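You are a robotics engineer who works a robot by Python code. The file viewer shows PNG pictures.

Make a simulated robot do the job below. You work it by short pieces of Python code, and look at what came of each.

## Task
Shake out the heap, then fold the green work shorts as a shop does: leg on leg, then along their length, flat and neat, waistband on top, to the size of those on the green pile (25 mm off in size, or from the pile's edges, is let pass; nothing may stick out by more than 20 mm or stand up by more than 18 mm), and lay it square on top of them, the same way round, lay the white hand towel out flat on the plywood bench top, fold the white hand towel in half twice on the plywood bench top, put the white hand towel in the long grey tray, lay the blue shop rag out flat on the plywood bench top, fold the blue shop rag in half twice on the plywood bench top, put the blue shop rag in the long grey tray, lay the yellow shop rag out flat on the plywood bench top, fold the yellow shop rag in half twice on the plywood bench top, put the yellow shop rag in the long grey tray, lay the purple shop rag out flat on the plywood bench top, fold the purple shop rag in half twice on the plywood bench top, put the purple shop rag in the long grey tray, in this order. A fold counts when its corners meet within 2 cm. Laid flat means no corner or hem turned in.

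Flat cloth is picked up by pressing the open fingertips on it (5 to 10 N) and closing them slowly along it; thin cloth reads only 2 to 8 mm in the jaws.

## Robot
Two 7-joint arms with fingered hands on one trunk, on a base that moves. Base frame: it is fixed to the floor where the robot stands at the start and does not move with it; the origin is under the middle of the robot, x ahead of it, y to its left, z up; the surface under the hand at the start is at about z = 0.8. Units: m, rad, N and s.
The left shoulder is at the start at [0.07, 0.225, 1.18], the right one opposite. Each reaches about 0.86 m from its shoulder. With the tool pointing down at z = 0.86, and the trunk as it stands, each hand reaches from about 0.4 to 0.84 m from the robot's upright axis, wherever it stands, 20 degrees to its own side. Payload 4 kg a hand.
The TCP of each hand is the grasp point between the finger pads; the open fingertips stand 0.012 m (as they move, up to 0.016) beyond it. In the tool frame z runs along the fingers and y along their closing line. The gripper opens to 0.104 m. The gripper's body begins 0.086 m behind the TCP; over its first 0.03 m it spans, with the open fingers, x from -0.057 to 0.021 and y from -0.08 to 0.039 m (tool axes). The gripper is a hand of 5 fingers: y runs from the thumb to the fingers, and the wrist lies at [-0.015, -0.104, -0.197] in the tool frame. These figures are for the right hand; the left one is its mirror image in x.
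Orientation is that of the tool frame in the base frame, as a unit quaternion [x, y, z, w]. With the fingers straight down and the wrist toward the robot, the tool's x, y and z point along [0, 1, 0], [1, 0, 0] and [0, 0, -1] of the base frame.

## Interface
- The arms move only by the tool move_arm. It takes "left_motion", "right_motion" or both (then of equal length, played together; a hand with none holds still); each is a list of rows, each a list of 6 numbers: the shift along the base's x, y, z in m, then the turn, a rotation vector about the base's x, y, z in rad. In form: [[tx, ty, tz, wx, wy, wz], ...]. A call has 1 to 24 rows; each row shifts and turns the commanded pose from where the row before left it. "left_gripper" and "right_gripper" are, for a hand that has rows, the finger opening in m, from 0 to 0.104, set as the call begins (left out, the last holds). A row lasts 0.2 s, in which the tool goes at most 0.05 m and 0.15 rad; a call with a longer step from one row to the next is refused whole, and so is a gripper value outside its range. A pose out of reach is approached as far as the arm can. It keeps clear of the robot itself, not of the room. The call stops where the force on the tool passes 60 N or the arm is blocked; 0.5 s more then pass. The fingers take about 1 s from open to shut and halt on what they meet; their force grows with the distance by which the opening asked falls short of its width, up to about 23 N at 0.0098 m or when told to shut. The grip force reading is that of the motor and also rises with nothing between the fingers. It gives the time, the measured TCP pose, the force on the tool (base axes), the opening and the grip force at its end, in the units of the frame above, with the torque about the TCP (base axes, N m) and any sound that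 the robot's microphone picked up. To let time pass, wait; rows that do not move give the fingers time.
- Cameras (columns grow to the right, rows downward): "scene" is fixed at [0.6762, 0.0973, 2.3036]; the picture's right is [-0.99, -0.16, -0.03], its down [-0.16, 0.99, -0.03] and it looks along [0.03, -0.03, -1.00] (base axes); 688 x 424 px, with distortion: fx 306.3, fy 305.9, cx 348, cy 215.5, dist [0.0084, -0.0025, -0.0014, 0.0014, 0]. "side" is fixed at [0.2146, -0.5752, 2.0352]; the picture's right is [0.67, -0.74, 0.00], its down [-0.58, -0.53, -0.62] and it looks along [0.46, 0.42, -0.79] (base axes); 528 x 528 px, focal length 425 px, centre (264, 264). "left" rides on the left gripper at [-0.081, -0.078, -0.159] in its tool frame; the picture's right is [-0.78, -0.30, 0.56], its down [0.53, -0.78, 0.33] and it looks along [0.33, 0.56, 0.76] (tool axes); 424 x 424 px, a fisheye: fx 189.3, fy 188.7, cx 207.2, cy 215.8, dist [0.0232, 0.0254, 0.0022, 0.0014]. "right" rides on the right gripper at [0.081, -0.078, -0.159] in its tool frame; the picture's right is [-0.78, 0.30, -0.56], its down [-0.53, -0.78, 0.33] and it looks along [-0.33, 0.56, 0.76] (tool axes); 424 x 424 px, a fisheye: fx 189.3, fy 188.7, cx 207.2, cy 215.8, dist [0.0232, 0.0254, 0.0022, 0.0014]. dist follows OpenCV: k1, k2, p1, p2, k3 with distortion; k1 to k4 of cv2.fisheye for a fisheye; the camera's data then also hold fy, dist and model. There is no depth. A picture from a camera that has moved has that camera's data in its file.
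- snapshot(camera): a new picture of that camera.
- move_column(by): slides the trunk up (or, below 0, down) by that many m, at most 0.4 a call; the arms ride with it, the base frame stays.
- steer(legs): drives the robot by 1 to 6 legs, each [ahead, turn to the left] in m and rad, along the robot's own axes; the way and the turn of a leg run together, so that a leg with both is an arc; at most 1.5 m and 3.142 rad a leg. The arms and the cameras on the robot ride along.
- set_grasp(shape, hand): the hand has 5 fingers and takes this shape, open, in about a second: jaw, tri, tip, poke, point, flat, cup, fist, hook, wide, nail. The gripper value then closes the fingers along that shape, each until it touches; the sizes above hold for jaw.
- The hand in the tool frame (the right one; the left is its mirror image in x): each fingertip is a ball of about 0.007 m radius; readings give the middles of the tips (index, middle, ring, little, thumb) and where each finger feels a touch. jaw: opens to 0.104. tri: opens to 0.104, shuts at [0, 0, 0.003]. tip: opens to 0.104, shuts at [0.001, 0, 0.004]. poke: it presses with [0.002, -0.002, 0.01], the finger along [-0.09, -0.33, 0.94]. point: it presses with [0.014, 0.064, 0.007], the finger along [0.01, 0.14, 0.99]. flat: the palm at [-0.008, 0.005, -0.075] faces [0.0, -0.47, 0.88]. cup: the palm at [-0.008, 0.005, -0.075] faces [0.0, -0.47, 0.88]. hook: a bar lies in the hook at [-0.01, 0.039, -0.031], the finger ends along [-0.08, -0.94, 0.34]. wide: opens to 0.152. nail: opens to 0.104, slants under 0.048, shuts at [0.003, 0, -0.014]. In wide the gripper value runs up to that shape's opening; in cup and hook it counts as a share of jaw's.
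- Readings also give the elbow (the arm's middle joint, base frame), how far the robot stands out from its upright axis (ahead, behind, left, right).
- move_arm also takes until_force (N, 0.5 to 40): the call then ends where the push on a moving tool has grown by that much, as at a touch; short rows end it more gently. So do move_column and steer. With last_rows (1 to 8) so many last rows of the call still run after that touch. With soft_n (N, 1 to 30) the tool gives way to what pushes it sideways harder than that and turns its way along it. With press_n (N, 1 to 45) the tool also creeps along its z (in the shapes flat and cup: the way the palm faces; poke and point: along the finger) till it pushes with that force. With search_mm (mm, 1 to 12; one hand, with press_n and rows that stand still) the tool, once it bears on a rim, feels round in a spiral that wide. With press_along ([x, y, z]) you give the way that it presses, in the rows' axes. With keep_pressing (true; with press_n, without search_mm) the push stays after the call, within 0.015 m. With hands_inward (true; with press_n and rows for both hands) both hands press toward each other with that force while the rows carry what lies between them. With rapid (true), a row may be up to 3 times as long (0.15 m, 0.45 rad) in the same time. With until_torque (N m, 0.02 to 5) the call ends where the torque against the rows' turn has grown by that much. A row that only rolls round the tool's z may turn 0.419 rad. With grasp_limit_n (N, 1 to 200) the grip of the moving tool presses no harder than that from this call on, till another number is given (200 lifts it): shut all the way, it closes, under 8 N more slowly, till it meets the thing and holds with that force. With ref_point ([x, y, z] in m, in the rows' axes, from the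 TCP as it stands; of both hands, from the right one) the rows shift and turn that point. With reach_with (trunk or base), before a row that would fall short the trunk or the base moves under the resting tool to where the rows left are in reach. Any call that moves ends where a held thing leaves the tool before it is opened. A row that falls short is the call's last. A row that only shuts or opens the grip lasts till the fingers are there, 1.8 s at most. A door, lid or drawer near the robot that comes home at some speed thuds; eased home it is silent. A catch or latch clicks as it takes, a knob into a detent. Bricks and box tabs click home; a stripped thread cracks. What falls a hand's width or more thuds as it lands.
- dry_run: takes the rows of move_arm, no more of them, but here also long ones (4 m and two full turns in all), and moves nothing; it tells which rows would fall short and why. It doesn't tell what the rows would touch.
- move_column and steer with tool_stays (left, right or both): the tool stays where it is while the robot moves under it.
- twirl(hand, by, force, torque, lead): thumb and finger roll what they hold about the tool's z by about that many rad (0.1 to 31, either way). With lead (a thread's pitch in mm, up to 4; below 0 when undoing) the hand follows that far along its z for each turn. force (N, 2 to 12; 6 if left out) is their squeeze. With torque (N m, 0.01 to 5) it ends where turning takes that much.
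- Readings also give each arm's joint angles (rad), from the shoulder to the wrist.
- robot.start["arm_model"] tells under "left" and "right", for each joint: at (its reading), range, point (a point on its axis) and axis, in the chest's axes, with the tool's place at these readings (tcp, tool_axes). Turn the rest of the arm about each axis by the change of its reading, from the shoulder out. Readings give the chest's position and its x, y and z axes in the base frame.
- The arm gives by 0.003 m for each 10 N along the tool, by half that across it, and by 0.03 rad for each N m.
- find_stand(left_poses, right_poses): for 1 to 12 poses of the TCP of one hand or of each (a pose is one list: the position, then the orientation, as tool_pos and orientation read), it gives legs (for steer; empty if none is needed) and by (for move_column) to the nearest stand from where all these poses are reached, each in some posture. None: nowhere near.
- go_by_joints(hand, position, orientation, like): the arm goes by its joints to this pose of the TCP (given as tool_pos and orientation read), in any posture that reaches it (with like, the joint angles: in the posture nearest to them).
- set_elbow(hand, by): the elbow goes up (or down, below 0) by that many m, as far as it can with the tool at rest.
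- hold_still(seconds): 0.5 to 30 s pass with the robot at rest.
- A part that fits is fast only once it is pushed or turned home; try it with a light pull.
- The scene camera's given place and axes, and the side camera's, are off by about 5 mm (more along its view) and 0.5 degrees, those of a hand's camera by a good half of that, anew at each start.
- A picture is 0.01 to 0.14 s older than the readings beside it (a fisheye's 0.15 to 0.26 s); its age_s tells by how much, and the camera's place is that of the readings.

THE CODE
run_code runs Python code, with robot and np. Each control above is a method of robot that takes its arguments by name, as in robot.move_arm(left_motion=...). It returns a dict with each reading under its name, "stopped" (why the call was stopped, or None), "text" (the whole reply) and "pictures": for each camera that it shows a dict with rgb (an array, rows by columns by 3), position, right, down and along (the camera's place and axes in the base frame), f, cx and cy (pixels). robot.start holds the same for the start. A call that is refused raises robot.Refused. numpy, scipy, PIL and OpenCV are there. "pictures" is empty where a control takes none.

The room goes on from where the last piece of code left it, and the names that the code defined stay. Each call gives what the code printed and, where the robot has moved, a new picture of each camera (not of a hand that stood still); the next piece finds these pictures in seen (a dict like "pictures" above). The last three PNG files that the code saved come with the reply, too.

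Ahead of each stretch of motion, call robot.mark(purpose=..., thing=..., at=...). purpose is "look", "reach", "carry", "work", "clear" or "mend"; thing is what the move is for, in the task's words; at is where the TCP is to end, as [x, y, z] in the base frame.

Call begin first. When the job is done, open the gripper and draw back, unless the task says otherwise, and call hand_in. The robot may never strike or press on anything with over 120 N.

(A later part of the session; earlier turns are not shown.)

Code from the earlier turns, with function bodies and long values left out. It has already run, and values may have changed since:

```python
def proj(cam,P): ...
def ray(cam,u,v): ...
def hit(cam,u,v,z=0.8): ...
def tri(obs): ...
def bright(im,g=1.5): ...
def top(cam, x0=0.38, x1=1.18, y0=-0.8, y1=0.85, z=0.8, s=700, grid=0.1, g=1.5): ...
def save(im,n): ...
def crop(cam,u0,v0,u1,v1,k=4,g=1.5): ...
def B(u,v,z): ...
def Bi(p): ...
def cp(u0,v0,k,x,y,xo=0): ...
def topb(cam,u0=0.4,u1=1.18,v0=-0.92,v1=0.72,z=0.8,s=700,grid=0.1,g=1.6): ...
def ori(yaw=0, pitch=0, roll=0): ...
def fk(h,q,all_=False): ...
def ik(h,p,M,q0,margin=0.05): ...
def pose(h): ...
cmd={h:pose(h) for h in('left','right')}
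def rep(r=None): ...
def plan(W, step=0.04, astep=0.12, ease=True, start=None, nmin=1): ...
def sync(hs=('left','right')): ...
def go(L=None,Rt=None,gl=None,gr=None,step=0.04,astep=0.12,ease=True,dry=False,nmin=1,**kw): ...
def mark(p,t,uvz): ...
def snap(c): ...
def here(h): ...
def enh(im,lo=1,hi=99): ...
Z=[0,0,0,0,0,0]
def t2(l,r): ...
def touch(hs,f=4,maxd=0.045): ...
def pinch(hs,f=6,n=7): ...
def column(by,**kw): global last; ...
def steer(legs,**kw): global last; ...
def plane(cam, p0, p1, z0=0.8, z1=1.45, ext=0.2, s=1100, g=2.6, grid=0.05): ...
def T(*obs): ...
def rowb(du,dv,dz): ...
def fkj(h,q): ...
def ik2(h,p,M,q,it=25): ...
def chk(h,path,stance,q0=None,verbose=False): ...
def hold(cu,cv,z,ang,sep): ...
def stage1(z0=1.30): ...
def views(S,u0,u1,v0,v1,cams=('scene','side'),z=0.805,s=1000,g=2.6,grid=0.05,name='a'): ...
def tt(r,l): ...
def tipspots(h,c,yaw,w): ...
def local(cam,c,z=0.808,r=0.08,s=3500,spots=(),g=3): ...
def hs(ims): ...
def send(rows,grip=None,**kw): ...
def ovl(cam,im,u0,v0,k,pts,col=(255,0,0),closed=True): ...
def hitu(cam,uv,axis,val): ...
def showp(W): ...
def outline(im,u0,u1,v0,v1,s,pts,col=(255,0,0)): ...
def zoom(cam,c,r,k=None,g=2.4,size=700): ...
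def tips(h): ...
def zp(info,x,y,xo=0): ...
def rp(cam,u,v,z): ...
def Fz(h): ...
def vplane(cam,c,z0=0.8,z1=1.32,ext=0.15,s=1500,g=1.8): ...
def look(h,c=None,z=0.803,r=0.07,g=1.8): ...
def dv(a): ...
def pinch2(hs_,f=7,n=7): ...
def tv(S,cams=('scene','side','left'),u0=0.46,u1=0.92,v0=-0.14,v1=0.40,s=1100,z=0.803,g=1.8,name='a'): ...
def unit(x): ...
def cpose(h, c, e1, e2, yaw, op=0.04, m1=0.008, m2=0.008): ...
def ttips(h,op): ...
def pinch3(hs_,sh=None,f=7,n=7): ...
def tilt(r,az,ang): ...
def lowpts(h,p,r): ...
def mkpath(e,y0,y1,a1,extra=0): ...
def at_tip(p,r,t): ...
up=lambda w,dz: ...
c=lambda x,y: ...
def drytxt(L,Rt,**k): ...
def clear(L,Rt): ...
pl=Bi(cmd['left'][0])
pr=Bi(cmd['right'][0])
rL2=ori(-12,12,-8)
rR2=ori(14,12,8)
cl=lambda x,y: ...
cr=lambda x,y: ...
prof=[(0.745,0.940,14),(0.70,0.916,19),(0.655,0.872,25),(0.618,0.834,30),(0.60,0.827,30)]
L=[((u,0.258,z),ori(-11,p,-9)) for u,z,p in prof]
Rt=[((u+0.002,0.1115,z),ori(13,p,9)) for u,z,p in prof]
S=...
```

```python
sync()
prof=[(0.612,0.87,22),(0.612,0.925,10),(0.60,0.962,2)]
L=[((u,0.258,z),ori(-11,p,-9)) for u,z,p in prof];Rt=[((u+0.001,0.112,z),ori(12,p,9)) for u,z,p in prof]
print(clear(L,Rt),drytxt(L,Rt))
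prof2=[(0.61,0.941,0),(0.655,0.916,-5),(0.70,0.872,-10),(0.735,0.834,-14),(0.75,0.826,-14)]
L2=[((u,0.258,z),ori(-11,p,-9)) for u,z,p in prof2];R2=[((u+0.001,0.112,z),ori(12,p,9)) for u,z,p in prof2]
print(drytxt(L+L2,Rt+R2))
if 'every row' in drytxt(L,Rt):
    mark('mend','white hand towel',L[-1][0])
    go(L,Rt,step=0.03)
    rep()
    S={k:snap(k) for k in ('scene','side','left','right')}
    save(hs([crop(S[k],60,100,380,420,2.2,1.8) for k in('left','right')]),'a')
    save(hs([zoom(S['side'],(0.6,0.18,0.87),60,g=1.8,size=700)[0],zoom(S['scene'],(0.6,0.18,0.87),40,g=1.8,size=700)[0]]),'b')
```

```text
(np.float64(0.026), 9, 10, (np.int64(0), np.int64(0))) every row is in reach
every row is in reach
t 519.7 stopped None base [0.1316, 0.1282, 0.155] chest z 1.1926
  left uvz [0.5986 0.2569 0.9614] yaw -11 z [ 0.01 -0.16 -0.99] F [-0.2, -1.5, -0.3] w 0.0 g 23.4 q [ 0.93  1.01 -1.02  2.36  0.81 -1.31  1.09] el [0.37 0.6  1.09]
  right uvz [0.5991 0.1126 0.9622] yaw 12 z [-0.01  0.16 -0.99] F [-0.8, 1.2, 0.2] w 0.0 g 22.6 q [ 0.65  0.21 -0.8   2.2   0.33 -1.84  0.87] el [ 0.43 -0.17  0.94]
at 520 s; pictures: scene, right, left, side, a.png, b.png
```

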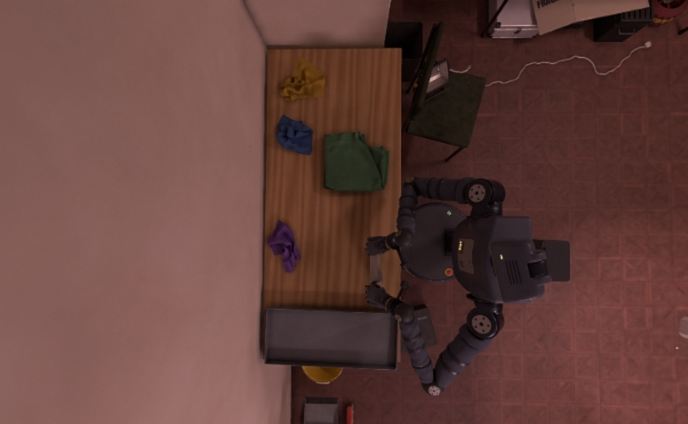

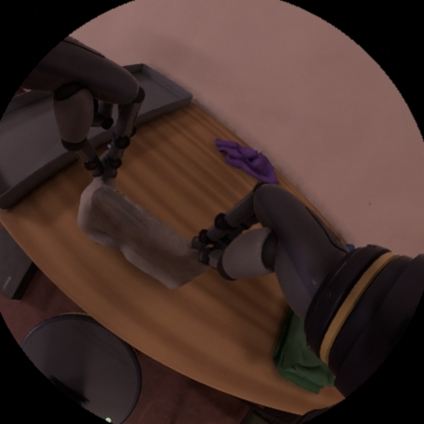

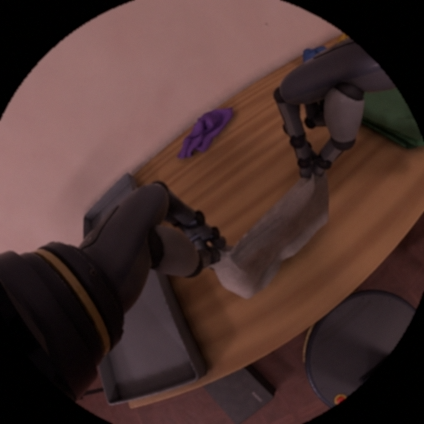

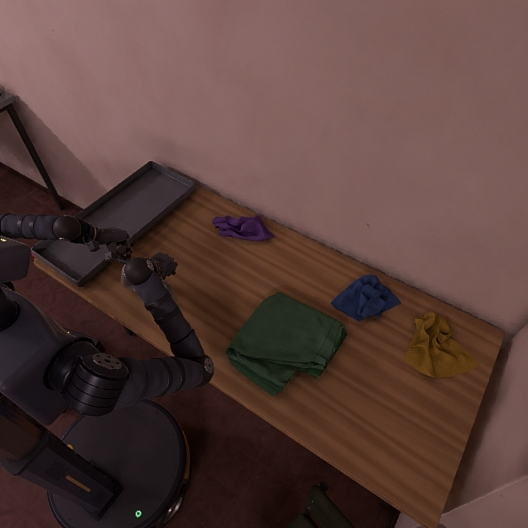

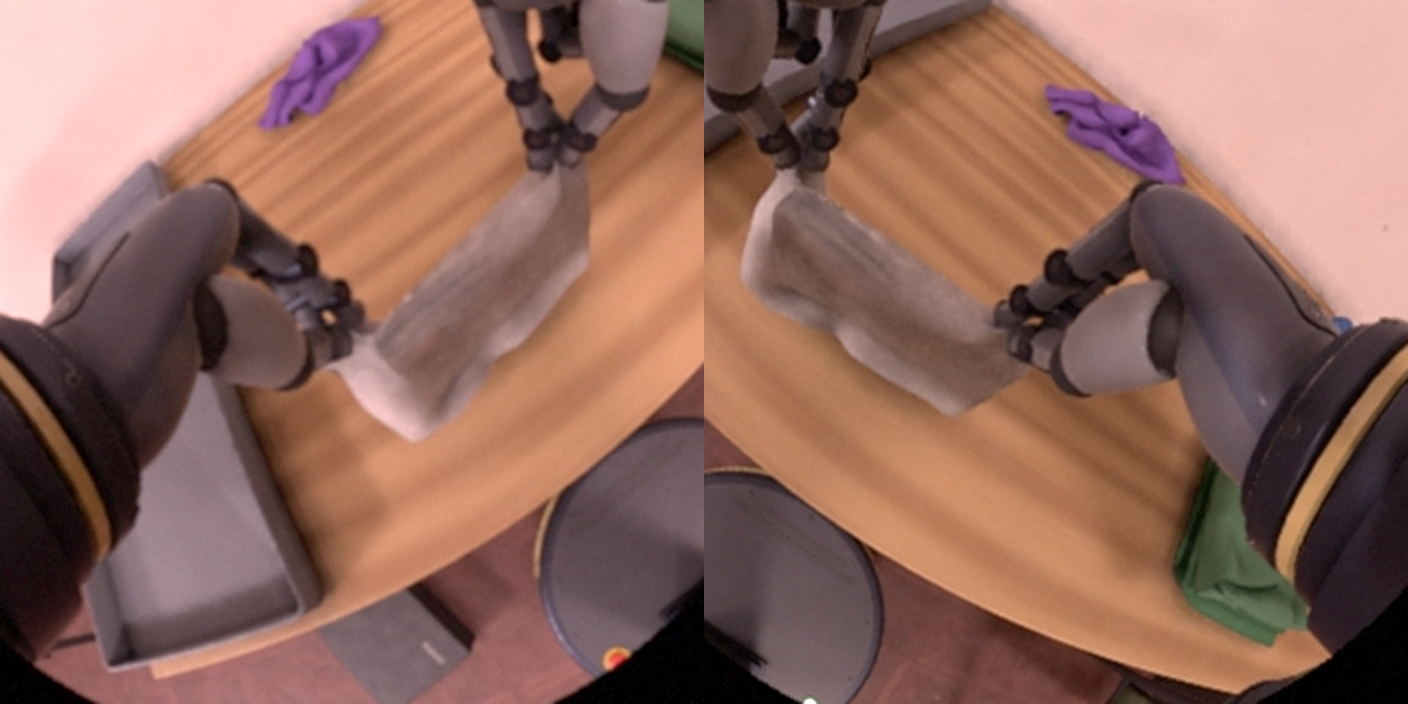

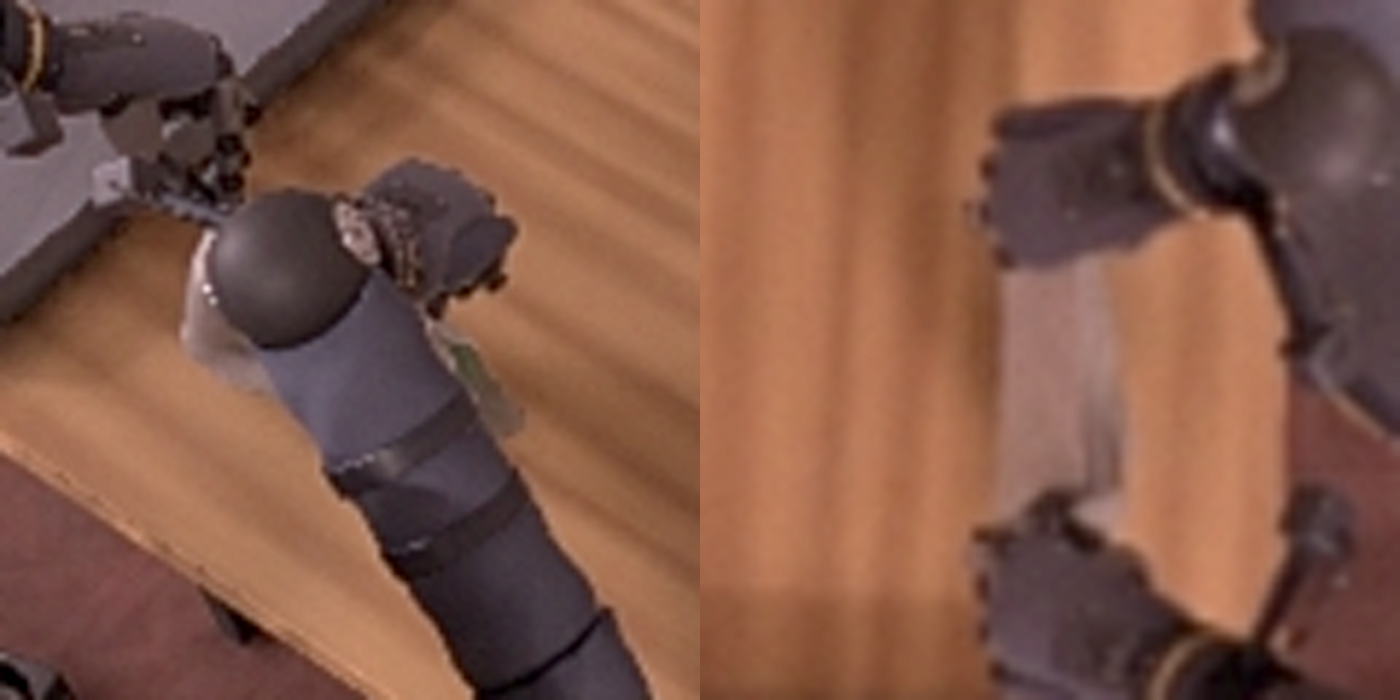

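```python
sync()
def two(prof,vl=0.258,vr=0.112,yl=-11,yr=12,ro=9):
    return [((u,vl,z),ori(yl,p,-ro)) for u,z,p in prof],[((u+0.001,vr,z),ori(yr,p,ro)) for u,z,p in prof]
for p in (0,-12,-25):
    L,Rt=two([(0.50,0.96,p/2),(0.42,0.95,p),(0.42,0.89,p),(0.50,0.88,p),(0.60,0.84,p/2),(0.68,0.826,-5)])
    print(p,drytxt(L,Rt))
    for cz in (1.193,1.30):
      for su in (0.149,0.05,0.0):
        print('   ',cz,su,chk('left',L,(su,0.107,0.3,cz)),'\n        ',chk('right',Rt,(su,0.107,0.3,cz)))
cl=lambda x,y:(S['left'],60+x/2.2,100+y/2.2)
cr=lambda x,y:(S['right'],60+(x-704)/2.2,100+y/2.2)
print(T(cl(588,265),cr(955,415)),T(cl(415,440),cr(743,275)),T(cl(492,362),cr(835,333)))
```

```text
0 left hand would fall short: row 2, 3, 4, 5 (row 2: joint 4 at its end (1 is at the shoulder); short by 0.011 m and 0.0 rad; another posture of the arm reaches the last pose; with reach_with the robot looks for a place from which the rows are in reach)
right hand would fall short: row 4, 5 (row 4: joint 4, 6 at its end (1 is at t
    1.193 0.149 e0.040/0.040 x0.25 m0.04 | e0.093/0.093 x0.25 m0.04 | e0.077/0.087 x0.25 m0.04 | e0.020/0.050 x0.25 m0.04 | e0.000/0.000 x0.33 m0.33 | e0.000/0.000 x0.42 m0.67 
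         e0.000/0.000 x0.25 m0.04 | e0.034/0.034 x0.25 m0.04 | e0.019/0.029 x0.25 m0.04 | e0.000/0.000 x0.28 m0.14 | e0.000/0.000 x0.37 m0.47 | e0.000/0.000 x0.45 m0.80
    1.193 0.05 e0.000/0.000 x0.29 m0.19 | e0.025/0.025 x0.25 m0.04 | e0.011/0.020 x0.25 m0.04 | e0.000/0.000 x0.31 m0.26 | e0.000/0.000 x0.42 m0.67 | e0.000/0.000 x0.51 m1.02 
         e0.000/0.000 x0.33 m0.17 | e0.000/0.000 x0.27 m0.06 | e0.000/0.000 x0.29 m0.17 | e0.000/0.000 x0.35 m0.41 | e0.000/0.000 x0.45 m0.73 | e0.000/0.000 x0.54 m0.62
    1.193 0.0 e0.000/0.000 x0.34 m0.36 | e0.000/0.000 x0.26 m0.09 | e0.000/0.000 x0.28 m0.15 | e0.000/0.000 x0.36 m0.43 | e0.000/0.000 x0.47 m0.87 | e0.000/0.000 x0.56 m0.89 
         e0.000/0.000 x0.38 m0.28 | e0.000/0.000 x0.31 m0.18 | e0.000/0.000 x0.32 m0.31 | e0.000/0.000 x0.39 m0.54 | e0.000/0.000 x0.49 m0.68 | e0.000/0.000 x0.58 m0.51
    1.3 0.149 e0.008/0.008 x0.25 m0.04 | e0.052/0.052 x0.25 m0.04 | e0.005/0.030 x0.25 m0.04 | e0.000/0.000 x0.30 m0.20 | e0.000/0.000 x0.39 m0.57 | e0.000/0.000 x0.47 m0.90 
         e0.000/0.000 x0.29 m0.18 | e0.000/0.000 x0.25 m0.05 | e0.000/0.000 x0.29 m0.19 | e0.000/0.000 x0.34 m0.35 | e0.000/0.000 x0.43 m0.70 | e0.000/0.000 x0.50 m0.69
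    1.3 0.05 e0.000/0.000 x0.32 m0.30 | e0.000/0.000 x0.26 m0.08 | e0.000/0.000 x0.30 m0.22 | e0.000/0.000 x0.37 m0.46 | e0.000/0.000 x0.47 m0.90 | e0.000/0.000 x0.56 m0.92 
         e0.000/0.000 x0.36 m0.45 | e0.000/0.000 x0.31 m0.25 | e0.000/0.000 x0.34 m0.37 | e0.000/0.000 x0.40 m0.60 | e0.000/0.000 x0.50 m0.68 | e0.000/0.000 x0.58 m0.52
    1.3 0.0 e0.000/0.000 x0.37 m0.47 | e0.000/0.000 x0.30 m0.23 | e0.000/0.000 x0.34 m0.35 | e0.000/0.000 x0.41 m0.62 | e0.000/0.000 x0.51 m1.03 | e0.000/0.000 x0.60 m0.77 
         e0.000/0.000 x0.40 m0.56 | e0.000/0.000 x0.34 m0.37 | e0.000/0.000 x0.37 m0.49 | e0.000/0.000 x0.44 m0.73 | e0.000/0.000 x0.54 m0.60 | e0.000/0.000 x0.62 m0.37
-12 left hand would fall short: row 3, 4, 5 (row 3: joint 4 at its end (1 is at the shoulder); short by 0.038 m and 0.052 rad; another posture of the arm reaches the last pose; with reach_with the robot looks for a place from which the rows are in reach)
right hand would fall short: row 5 (row 5: joint 4, 6 at its end (1 is at the s
    1.193 0.149 e0.026/0.026 x0.25 m0.04 | e0.064/0.064 x0.25 m0.04 | e0.053/0.060 x0.25 m0.04 | e0.000/0.025 x0.25 m0.06 | e0.000/0.000 x0.34 m0.38 | e0.000/0.000 x0.42 m0.67 
         e0.000/0.000 x0.27 m0.04 | e0.013/0.013 x0.25 m0.04 | e0.001/0.008 x0.25 m0.04 | e0.000/0.000 x0.31 m0.24 | e0.000/0.000 x0.38 m0.52 | e0.000/0.000 x0.45 m0.81
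    1.193 0.05 e0.000/0.000 x0.31 m0.25 | e0.000/0.000 x0.25 m0.05 | e0.000/0.000 x0.27 m0.10 | e0.000/0.000 x0.35 m0.38 | e0.000/0.000 x0.44 m0.74 | e0.000/0.000 x0.51 m1.02 
         e0.000/0.000 x0.35 m0.11 | e0.000/0.000 x0.30 m0.06 | e0.000/0.000 x0.32 m0.28 | e0.000/0.000 x0.39 m0.46 | e0.000/0.000 x0.47 m0.75 | e0.000/0.000 x0.54 m0.67
    1.193 0.0 e0.000/0.000 x0.36 m0.44 | e0.000/0.000 x0.30 m0.22 | e0.000/0.000 x0.31 m0.27 | e0.000/0.000 x0.39 m0.57 | e0.000/0.000 x0.48 m0.95 | e0.000/0.000 x0.56 m0.89 
         e0.000/0.000 x0.40 m0.22 | e0.000/0.000 x0.35 m0.10 | e0.000/0.000 x0.36 m0.30 | e0.000/0.000 x0.43 m0.47 | e0.000/0.000 x0.51 m0.68 | e0.000/0.000 x0.58 m0.53
    1.3 0.149 e0.000/0.000 x0.25 m0.05 | e0.034/0.034 x0.25 m0.04 | e0.000/0.018 x0.25 m0.05 | e0.000/0.000 x0.31 m0.26 | e0.000/0.000 x0.40 m0.60 | e0.000/0.000 x0.47 m0.90 
         e0.000/0.000 x0.30 m0.22 | e0.000/0.000 x0.27 m0.11 | e0.000/0.000 x0.30 m0.23 | e0.000/0.000 x0.36 m0.42 | e0.000/0.000 x0.44 m0.74 | e0.000/0.000 x0.50 m0.69
    1.3 0.05 e0.000/0.000 x0.34 m0.35 | e0.000/0.000 x0.29 m0.17 | e0.000/0.000 x0.32 m0.29 | e0.000/0.000 x0.39 m0.56 | e0.000/0.000 x0.48 m0.95 | e0.000/0.000 x0.56 m0.91 
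         e0.000/0.000 x0.38 m0.41 | e0.000/0.000 x0.33 m0.28 | e0.000/0.000 x0.36 m0.45 | e0.000/0.000 x0.43 m0.59 | e0.000/0.000 x0.51 m0.66 | e0.000/0.000 x0.58 m0.52
    1.3 0.0 e0.000/0.000 x0.38 m0.53 | e0.000/0.000 x0.33 m0.33 | e0.000/0.000 x0.36 m0.44 | e0.000/0.000 x0.43 m0.73 | e0.000/0.000 x0.53 m0.99 | e0.000/0.000 x0.60 m0.76 
         e0.000/0.000 x0.42 m0.48 | e0.000/0.000 x0.37 m0.34 | e0.000/0.000 x0.40 m0.52 | e0.000/0.000 x0.47 m0.65 | e0.000/0.000 x0.55 m0.57 | e0.000/0.000 x0.62 m0.37
-25 left hand would fall short: row 3, 4, 5 (row 3: joint 4 at its end (1 is at the shoulder); short by 0.011 m and 0.017 rad; another posture of the arm reaches the last pose; with reach_with the robot looks for a place from which the rows are in reach)
    1.193 0.149 e0.010/0.010 x0.25 m0.04 | e0.031/0.031 x0.25 m0.04 | e0.022/0.028 x0.25 m0.04 | e0.000/0.000 x0.29 m0.20 | e0.000/0.000 x0.36 m0.44 | e0.000/0.000 x0.42 m0.67 
         e0.000/0.000 x0.29 m0.07 | e0.000/0.000 x0.27 m0.11 | e0.000/0.000 x0.28 m0.16 | e0.000/0.000 x0.35 m0.38 | e0.000/0.000 x0.40 m0.59 | e0.000/0.000 x0.45 m0.81
    1.193 0.05 e0.000/0.000 x0.33 m0.33 | e0.000/0.000 x0.30 m0.22 | e0.000/0.000 x0.31 m0.25 | e0.000/0.000 x0.39 m0.55 | e0.000/0.000 x0.45 m0.82 | e0.000/0.000 x0.51 m1.03 
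         e0.000/0.000 x0.37 m0.07 | e0.000/0.000 x0.35 m0.07 | e0.000/0.000 x0.36 m0.30 | e0.000/0.000 x0.43 m0.45 | e0.000/0.000 x0.49 m0.75 | e0.000/0.000 x0.54 m0.68
    1.193 0.0 e0.000/0.000 x0.38 m0.52 | e0.000/0.000 x0.35 m0.40 | e0.000/0.000 x0.36 m0.43 | e0.000/0.000 x0.44 m0.61 | e0.000/0.000 x0.50 m0.90 | e0.000/0.000 x0.56 m0.90 
         e0.000/0.000 x0.42 m0.16 | e0.000/0.000 x0.39 m0.07 | e0.000/0.000 x0.40 m0.29 | e0.000/0.000 x0.47 m0.44 | e0.000/0.000 x0.53 m0.67 | e0.000/0.000 x0.58 m0.55
    1.3 0.149 e0.000/0.000 x0.27 m0.10 | e0.007/0.007 x0.25 m0.04 | e0.000/0.000 x0.28 m0.14 | e0.000/0.000 x0.34 m0.38 | e0.000/0.000 x0.42 m0.66 | e0.000/0.000 x0.47 m0.90 
         e0.000/0.000 x0.32 m0.21 | e0.000/0.000 x0.30 m0.08 | e0.000/0.000 x0.33 m0.30 | e0.000/0.000 x0.39 m0.43 | e0.000/0.000 x0.45 m0.75 | e0.000/0.000 x0.50 m0.73
    1.3 0.05 e0.000/0.000 x0.36 m0.42 | e0.000/0.000 x0.33 m0.31 | e0.000/0.000 x0.35 m0.42 | e0.000/0.000 x0.43 m0.71 | e0.000/0.000 x0.50 m1.03 | e0.000/0.000 x0.56 m0.91 
         e0.000/0.000 x0.39 m0.34 | e0.000/0.000 x0.37 m0.18 | e0.000/0.000 x0.40 m0.38 | e0.000/0.000 x0.46 m0.50 | e0.000/0.000 x0.53 m0.64 | e0.000/0.000 x0.58 m0.54
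    1.3 0.0 e0.000/0.000 x0.40 m0.60 | e0.000/0.000 x0.37 m0.48 | e0.000/0.000 x0.40 m0.58 | e0.000/0.000 x0.47 m0.78 | e0.000/0.000 x0.54 m0.94 | e0.000/0.000 x0.60 m0.76 
         e0.000/0.000 x0.44 m0.41 | e0.000/0.000 x0.41 m0.23 | e0.000/0.000 x0.44 m0.41 | e0.000/0.000 x0.51 m0.54 | e0.000/0.000 x0.57 m0.55 | e0.000/0.000 x0.62 m0.38
(array([0.5898, 0.0875, 0.8009]), array([0.0015, 0.0015])) (array([0.5593, 0.2739, 0.8383]), array([0.002, 0.002])) (array([0.577 , 0.1991, 0.8192]), array([0.0026, 0.0026]))
at 521 s; pictures: scene, side
```

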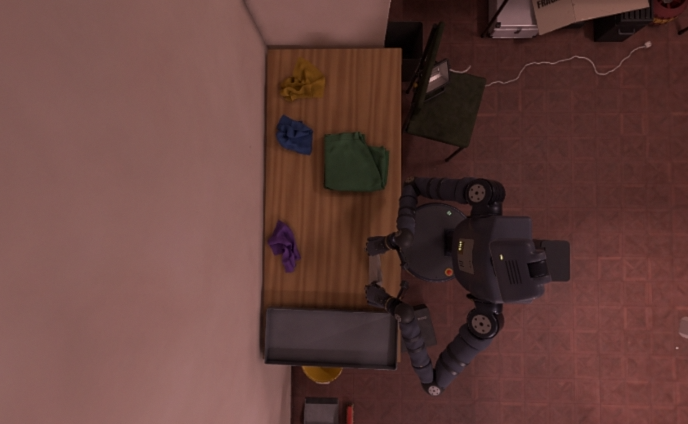

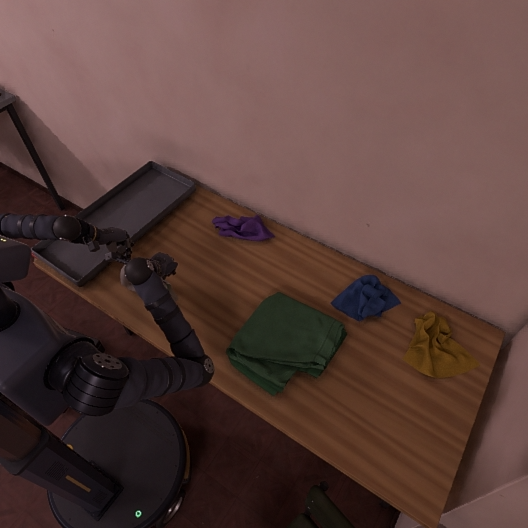

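```python
mark('mend','white hand towel',(0.42,0.258,0.885))
steer([[-0.17,0]])
sync();rep()
L,Rt=two([(0.416,0.93,-4),(0.418,0.888,-8),(0.47,0.872,-8),(0.54,0.846,-5),(0.60,0.832,-2),(0.655,0.826,0)])
print(clear(L,Rt),drytxt(L,Rt))
S={k:snap(k) for k in ('scene','side','left','right')}
save(hs([zoom(S['side'],(0.43,0.18,0.87),60,g=1.8,size=700)[0],zoom(S['scene'],(0.43,0.18,0.87),40,g=1.8,size=700)[0]]),'b')
```

```text
base uv [-0.019  0.102] heading 0.3 None
t 523.5 stopped None base [-0.0339, 0.0978, 0.156] chest z 1.1913
  left uvz [0.4304 0.258  0.9612] yaw -11 z [ 0.   -0.16 -0.99] F [0.7, -1.3, -0.2] w 0.0 g 23.0 q [ 0.93  1.02 -1.02  2.36  0.82 -1.31  1.09] el [0.21 0.6  1.09]
  right uvz [0.4313 0.1121 0.9615] yaw 12 z [-0.    0.16 -0.99] F [-0.5, 2.1, -1.1] w 0.0 g 22.3 q [ 0.65  0.21 -0.8   2.2   0.33 -1.83  0.87] el [ 0.26 -0.18  0.94]
(np.float64(0.014), 6, 18, (np.int64(0), np.int64(0))) every row is in reach
at 524 s; pictures: scene, right, left, side, b.png
```

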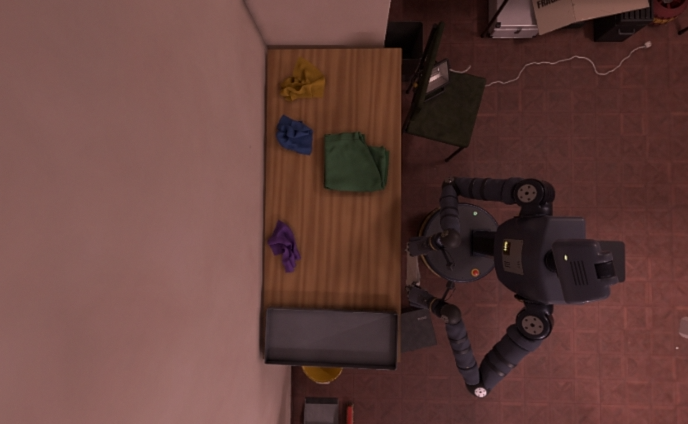

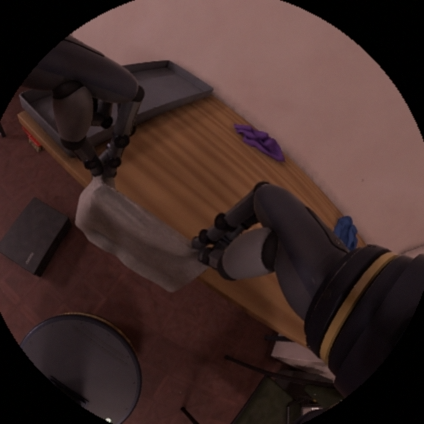

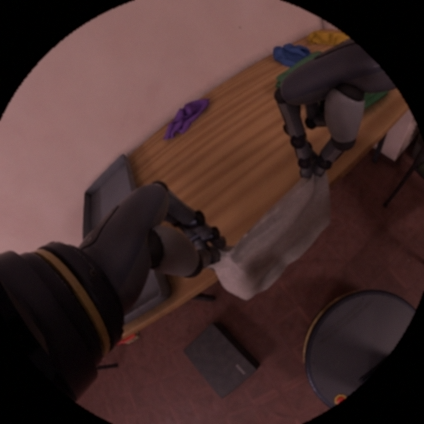

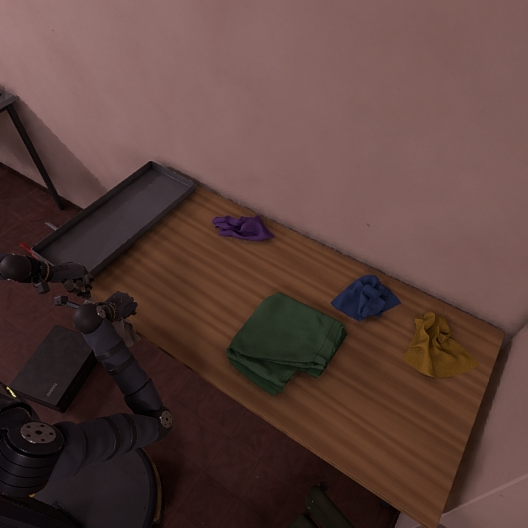

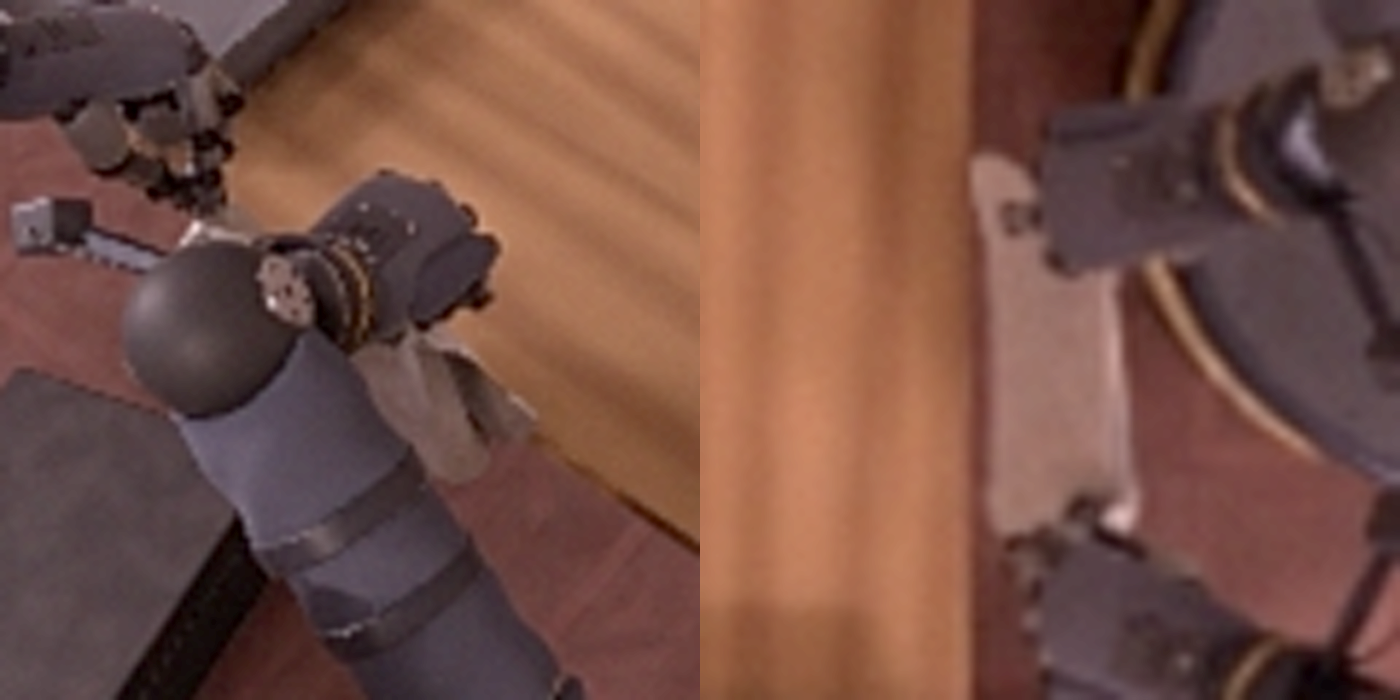

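```python
L,Rt=two([(0.412,0.945,-3),(0.414,0.888,-6),(0.47,0.872,-6),(0.54,0.846,-4),(0.60,0.832,-2),(0.655,0.826,0)],vl=0.2575,vr=0.1125,ro=10)
t=drytxt(L,Rt);print(clear(L,Rt),t)
if 'every row' in t:
    mark('work','white hand towel',L[-1][0])
    go(L,Rt,step=0.025)
    rep()
    S={k:snap(k) for k in ('scene','side','left','right')}
    save(hs([crop(S[k],80,140,400,420,2.2,1.8) for k in('left','right')]),'a')
    tv(S,cams=('scene','side','left','right'),u0=0.45,u1=0.75,v0=0.04,v1=0.34,s=1500,name='b',z=0.81)
```

```text
(np.float64(0.021), 4, 18, (np.int64(0), np.int64(0))) every row is in reach
t 529.3 stopped None base [-0.0339, 0.0978, 0.154] chest z 1.1939
  left uvz [0.6541 0.2565 0.8273] yaw -11 z [-0.03 -0.17 -0.99] F [0.5, -1.8, 1.6] w 0.0 g 23.2 q [ 0.99  0.55 -1.11  1.26  0.91 -0.89  0.54] el [0.3  0.48 1.04]
  right uvz [0.6531 0.1131 0.8262] yaw 12 z [-0.04  0.17 -0.98] F [-1.9, 1.7, 1.7] w 0.0 g 23.3 q [ 0.86  0.1  -0.8   1.12  0.48 -1.08  0.54] el [ 0.31 -0.14  0.99]
at 529 s; pictures: scene, right, left, side, a.png, b.png
```

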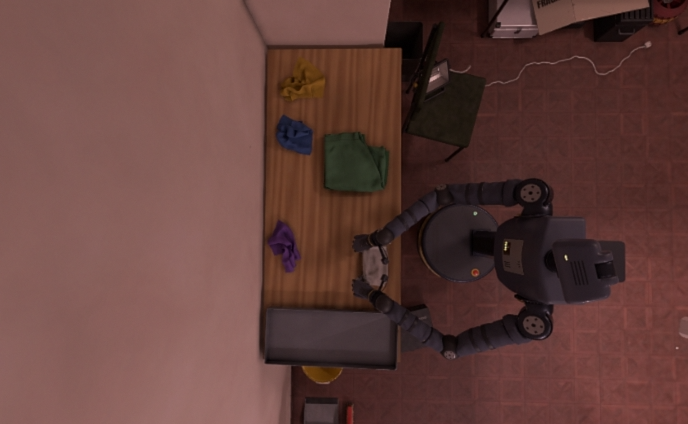

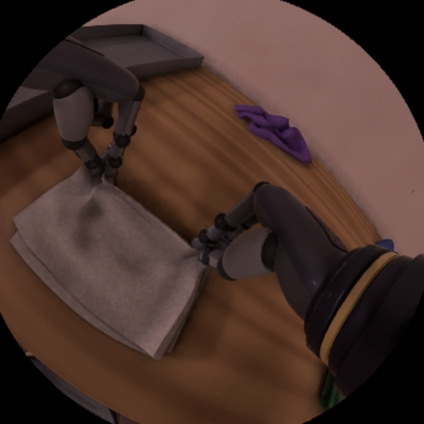

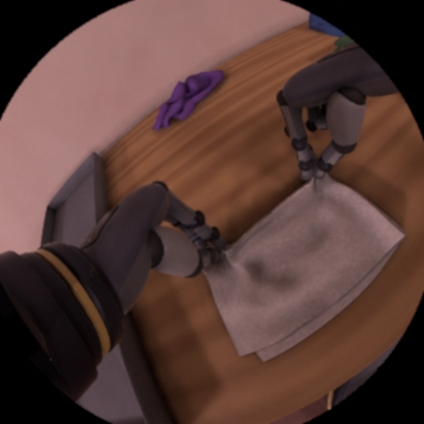

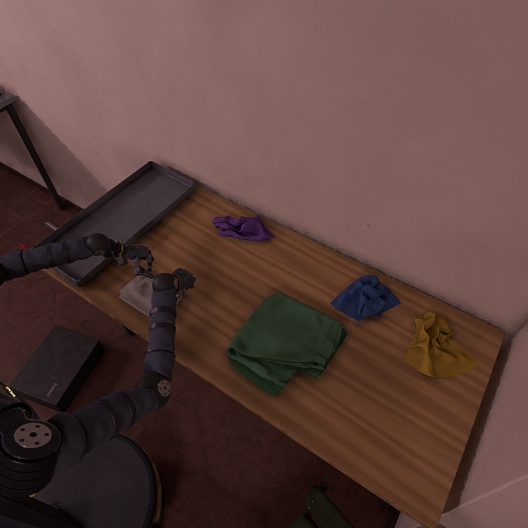

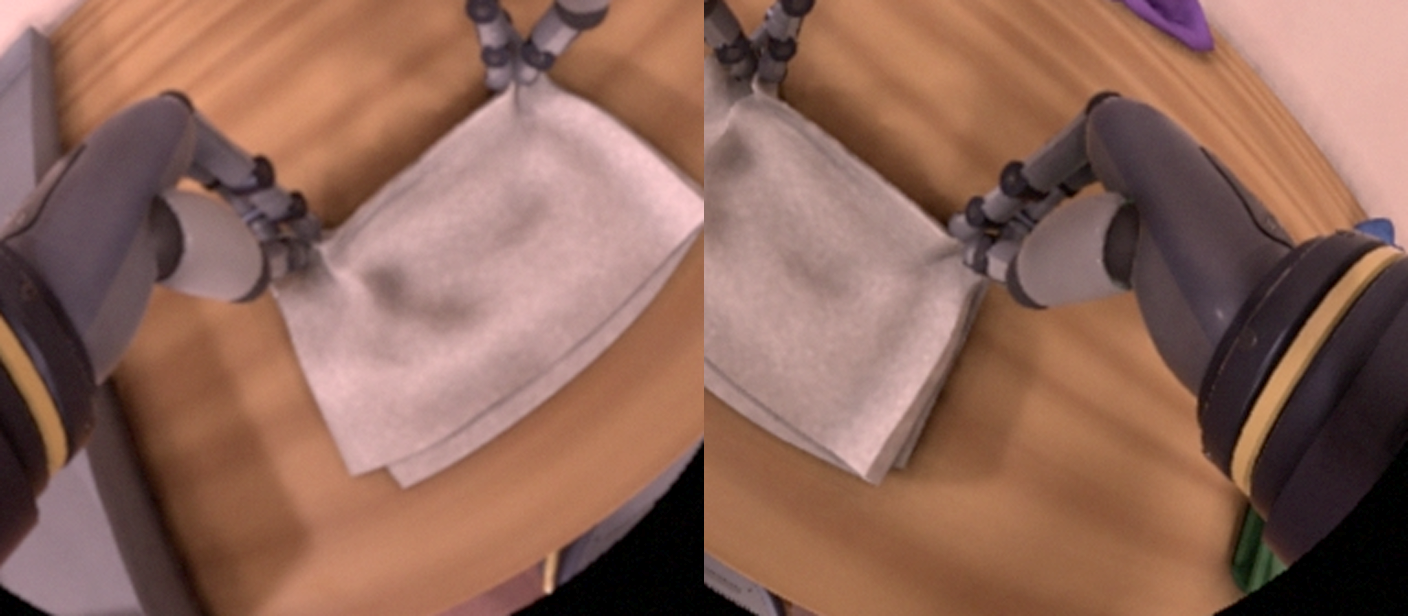

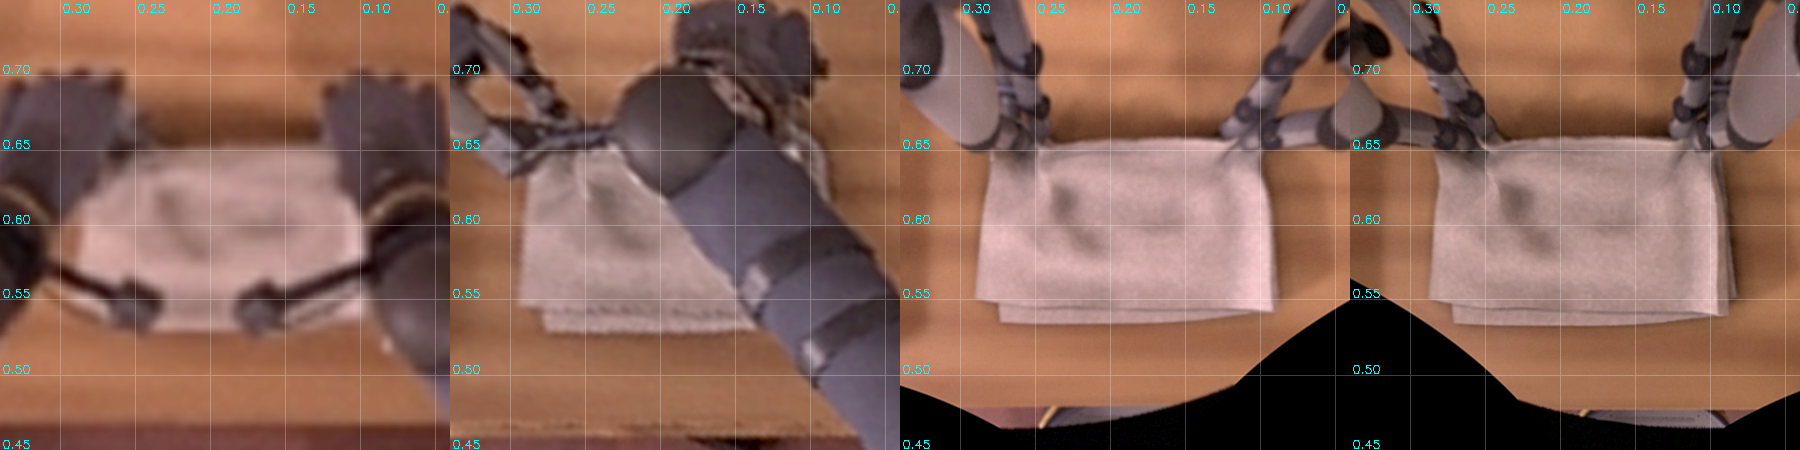

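```python
sync()
mark('clear','white hand towel',(0.64,0.255,0.86))
send({'left':[Z,Z,rowb(0,0,0.004),rowb(-0.003,0,0.012),rowb(-0.007,0,0.012),rowb(-0.005,0,0.006)],'right':[rowb(0.002,0,0.003),rowb(0.002,0,0.003),rowb(0,0,0.004),rowb(-0.005,0,0.010),rowb(-0.008,0,0.010),rowb(-0.005,0,0.005)]},{'left':0.042,'right':0.044})
robot.hold_still(seconds=0.8)
rep()
S={k:snap(k) for k in ('scene','side','left','right')}
save(hs([crop(S[k],80,140,400,420,2.2,1.8) for k in('left','right')]),'a')
tv(S,cams=('scene','left','right'),u0=0.50,u1=0.72,v0=0.05,v1=0.32,s=2300,name='b',z=0.813)
```

```text
t 531.1 stopped None base [-0.0339, 0.0978, 0.156] chest z 1.1923
  left uvz [0.6392 0.2573 0.86  ] yaw -11 z [-0.03 -0.17 -0.99] F [-0.2, 0.1, -0.8] w 0.0422 g 0.0 q [ 1.01  0.61 -1.11  1.4   0.91 -0.96  0.61] el [0.29 0.5  1.05]
  right uvz [0.6411 0.1112 0.8606] yaw 12 z [-0.04  0.17 -0.99] F [-0.4, 0.1, 0.1] w 0.0435 g 0.1 q [ 0.86  0.13 -0.79  1.26  0.48 -1.18  0.58] el [ 0.31 -0.15  0.99]
at 532 s; pictures: scene, right, left, side, a.png, b.png
```

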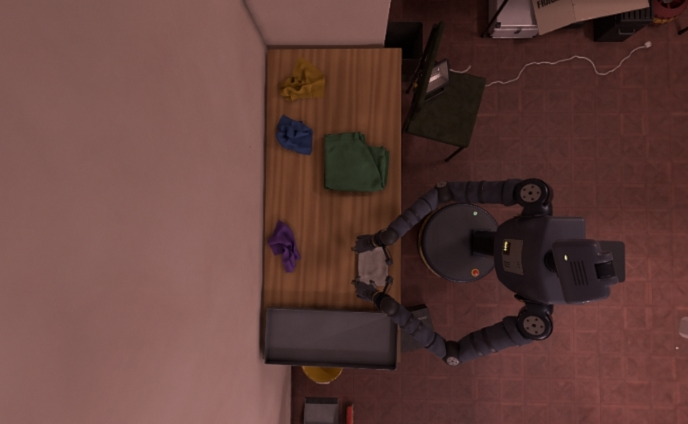

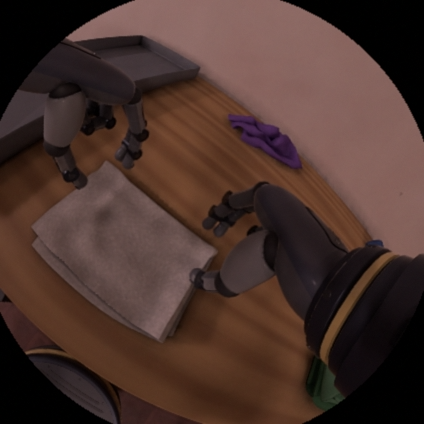

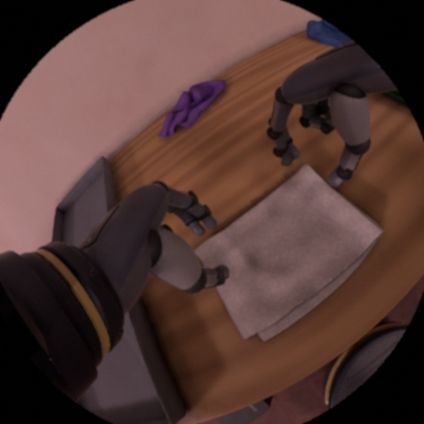

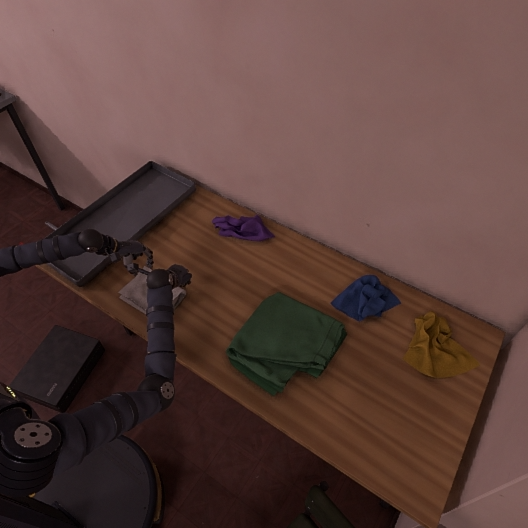

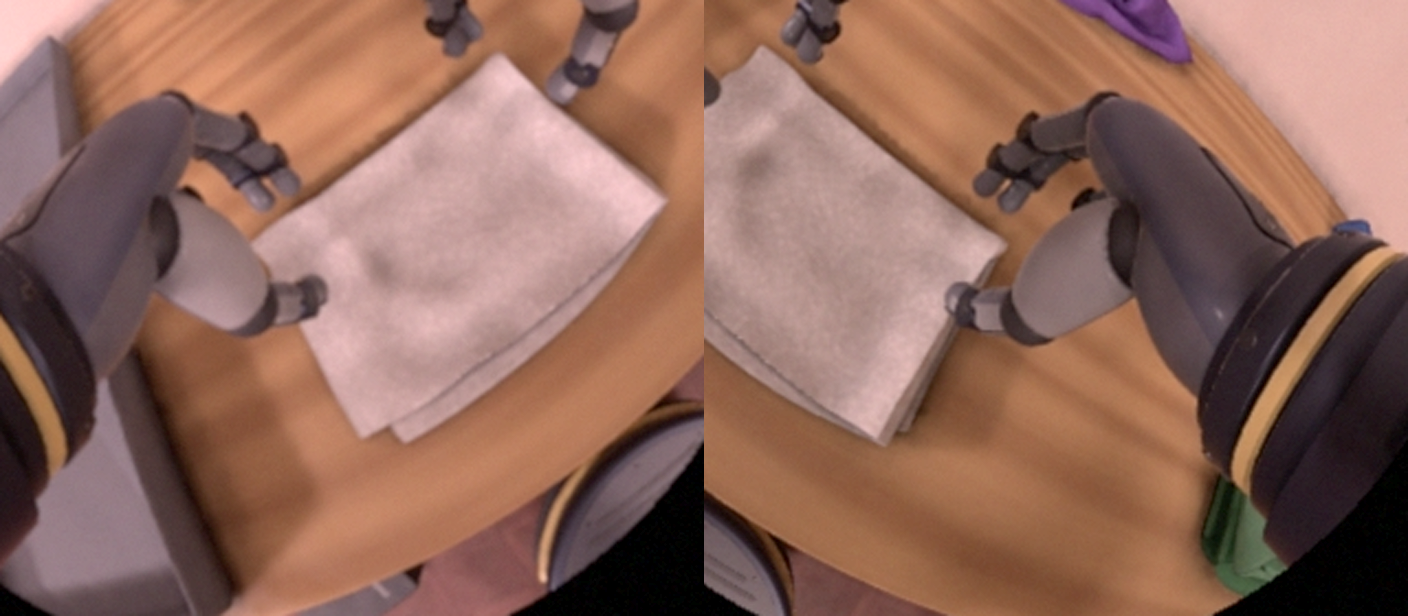

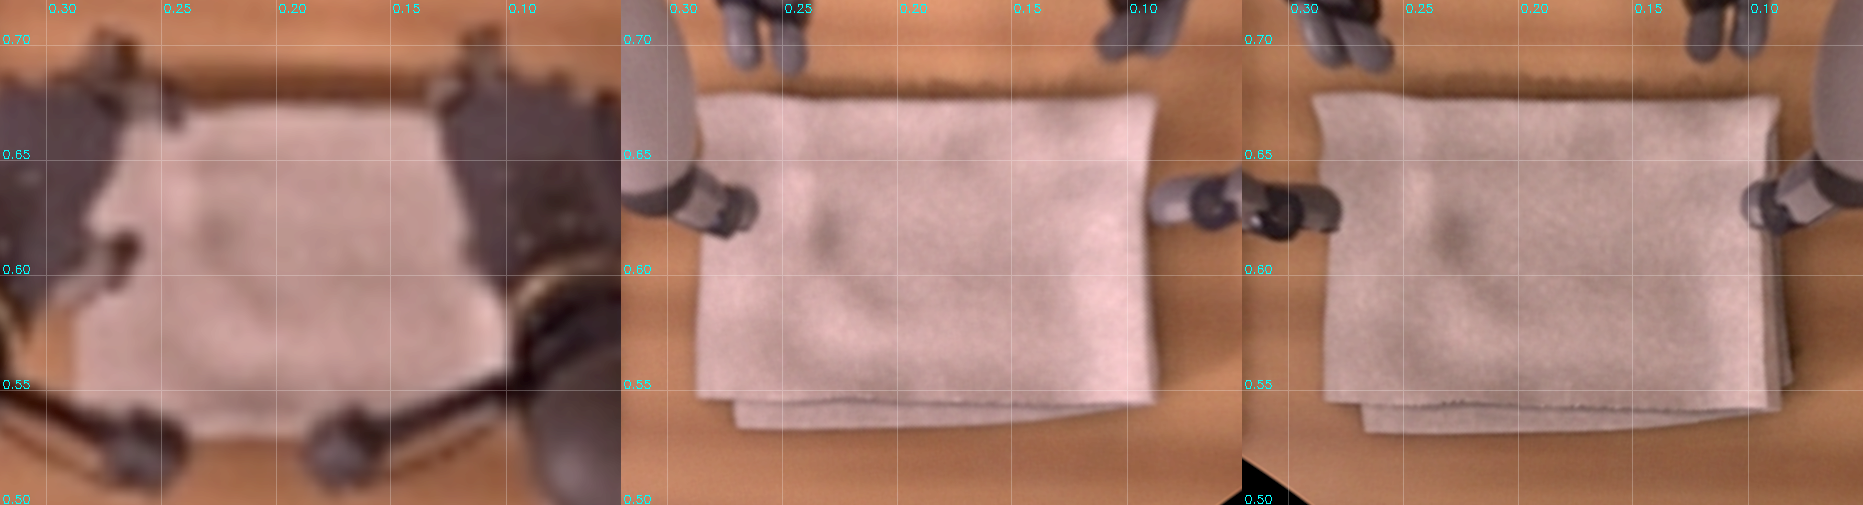

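```python
sync()
rL=ori(-35,25);rR=ori(30,20);tT=(0,-0.029,0.003)
L=[(at_tip((0.5355,0.248,0.828),rL,tT),rL)];Rt=[(at_tip((0.556,0.112,0.836),rR,tT),rR)]
t=drytxt(L,Rt);print(clear(L,Rt),t)
if 'every row' in t:
    mark('mend','white hand towel',at_tip((0.5355,0.248,0.81),rL,tT))
    go(L,Rt,step=0.03)
    rep();print(tips('left')[[0,1,4]].round(4),tips('right')[[0,1,4]].round(4))
    S={k:snap(k) for k in ('scene','side','left','right')}
    save(hs([zoom(S['left'],(0.55,0.265,0.808),45,g=1.8,size=700)[0],zoom(S['right'],(0.55,0.10,0.808),45,g=1.8,size=700)[0]]),'a')
    save(hs([look('left',c=(0.55,0.255),z=0.805,r=0.06),look('right',c=(0.56,0.11),z=0.814,r=0.06)]),'b')
```

```text
(np.float64(0.03), 0, 12, (np.int64(0), np.int64(0))) every row is in reach
t 533.9 stopped None base [-0.0339, 0.0978, 0.156] chest z 1.1923
  left uvz [0.5563 0.2335 0.8424] yaw -35 z [ 0.35 -0.24 -0.91] F [0.2, 0.3, 0.8] w 0.0422 g 0.1 q [ 0.67  0.85 -1.08  1.81  0.49 -0.45  0.55] el [0.2  0.57 1.02]
  right uvz [0.5775 0.1253 0.8484] yaw 30 z [ 0.3   0.18 -0.94] F [1.4, -0.5, -0.5] w 0.0435 g 0.1 q [ 0.62  0.31 -0.9   1.66  0.26 -0.89  0.5 ] el [ 0.25 -0.2   0.94]
[[0.5731 0.2102 0.8502]
 [0.5836 0.2257 0.849 ]
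 [0.536  0.2481 0.8275]] [[0.5986 0.1471 0.8551]
 [0.606  0.1326 0.855 ]
 [0.5547 0.1118 0.8365]]
at 534 s; pictures: scene, right, left, side, a.png, b.png
```

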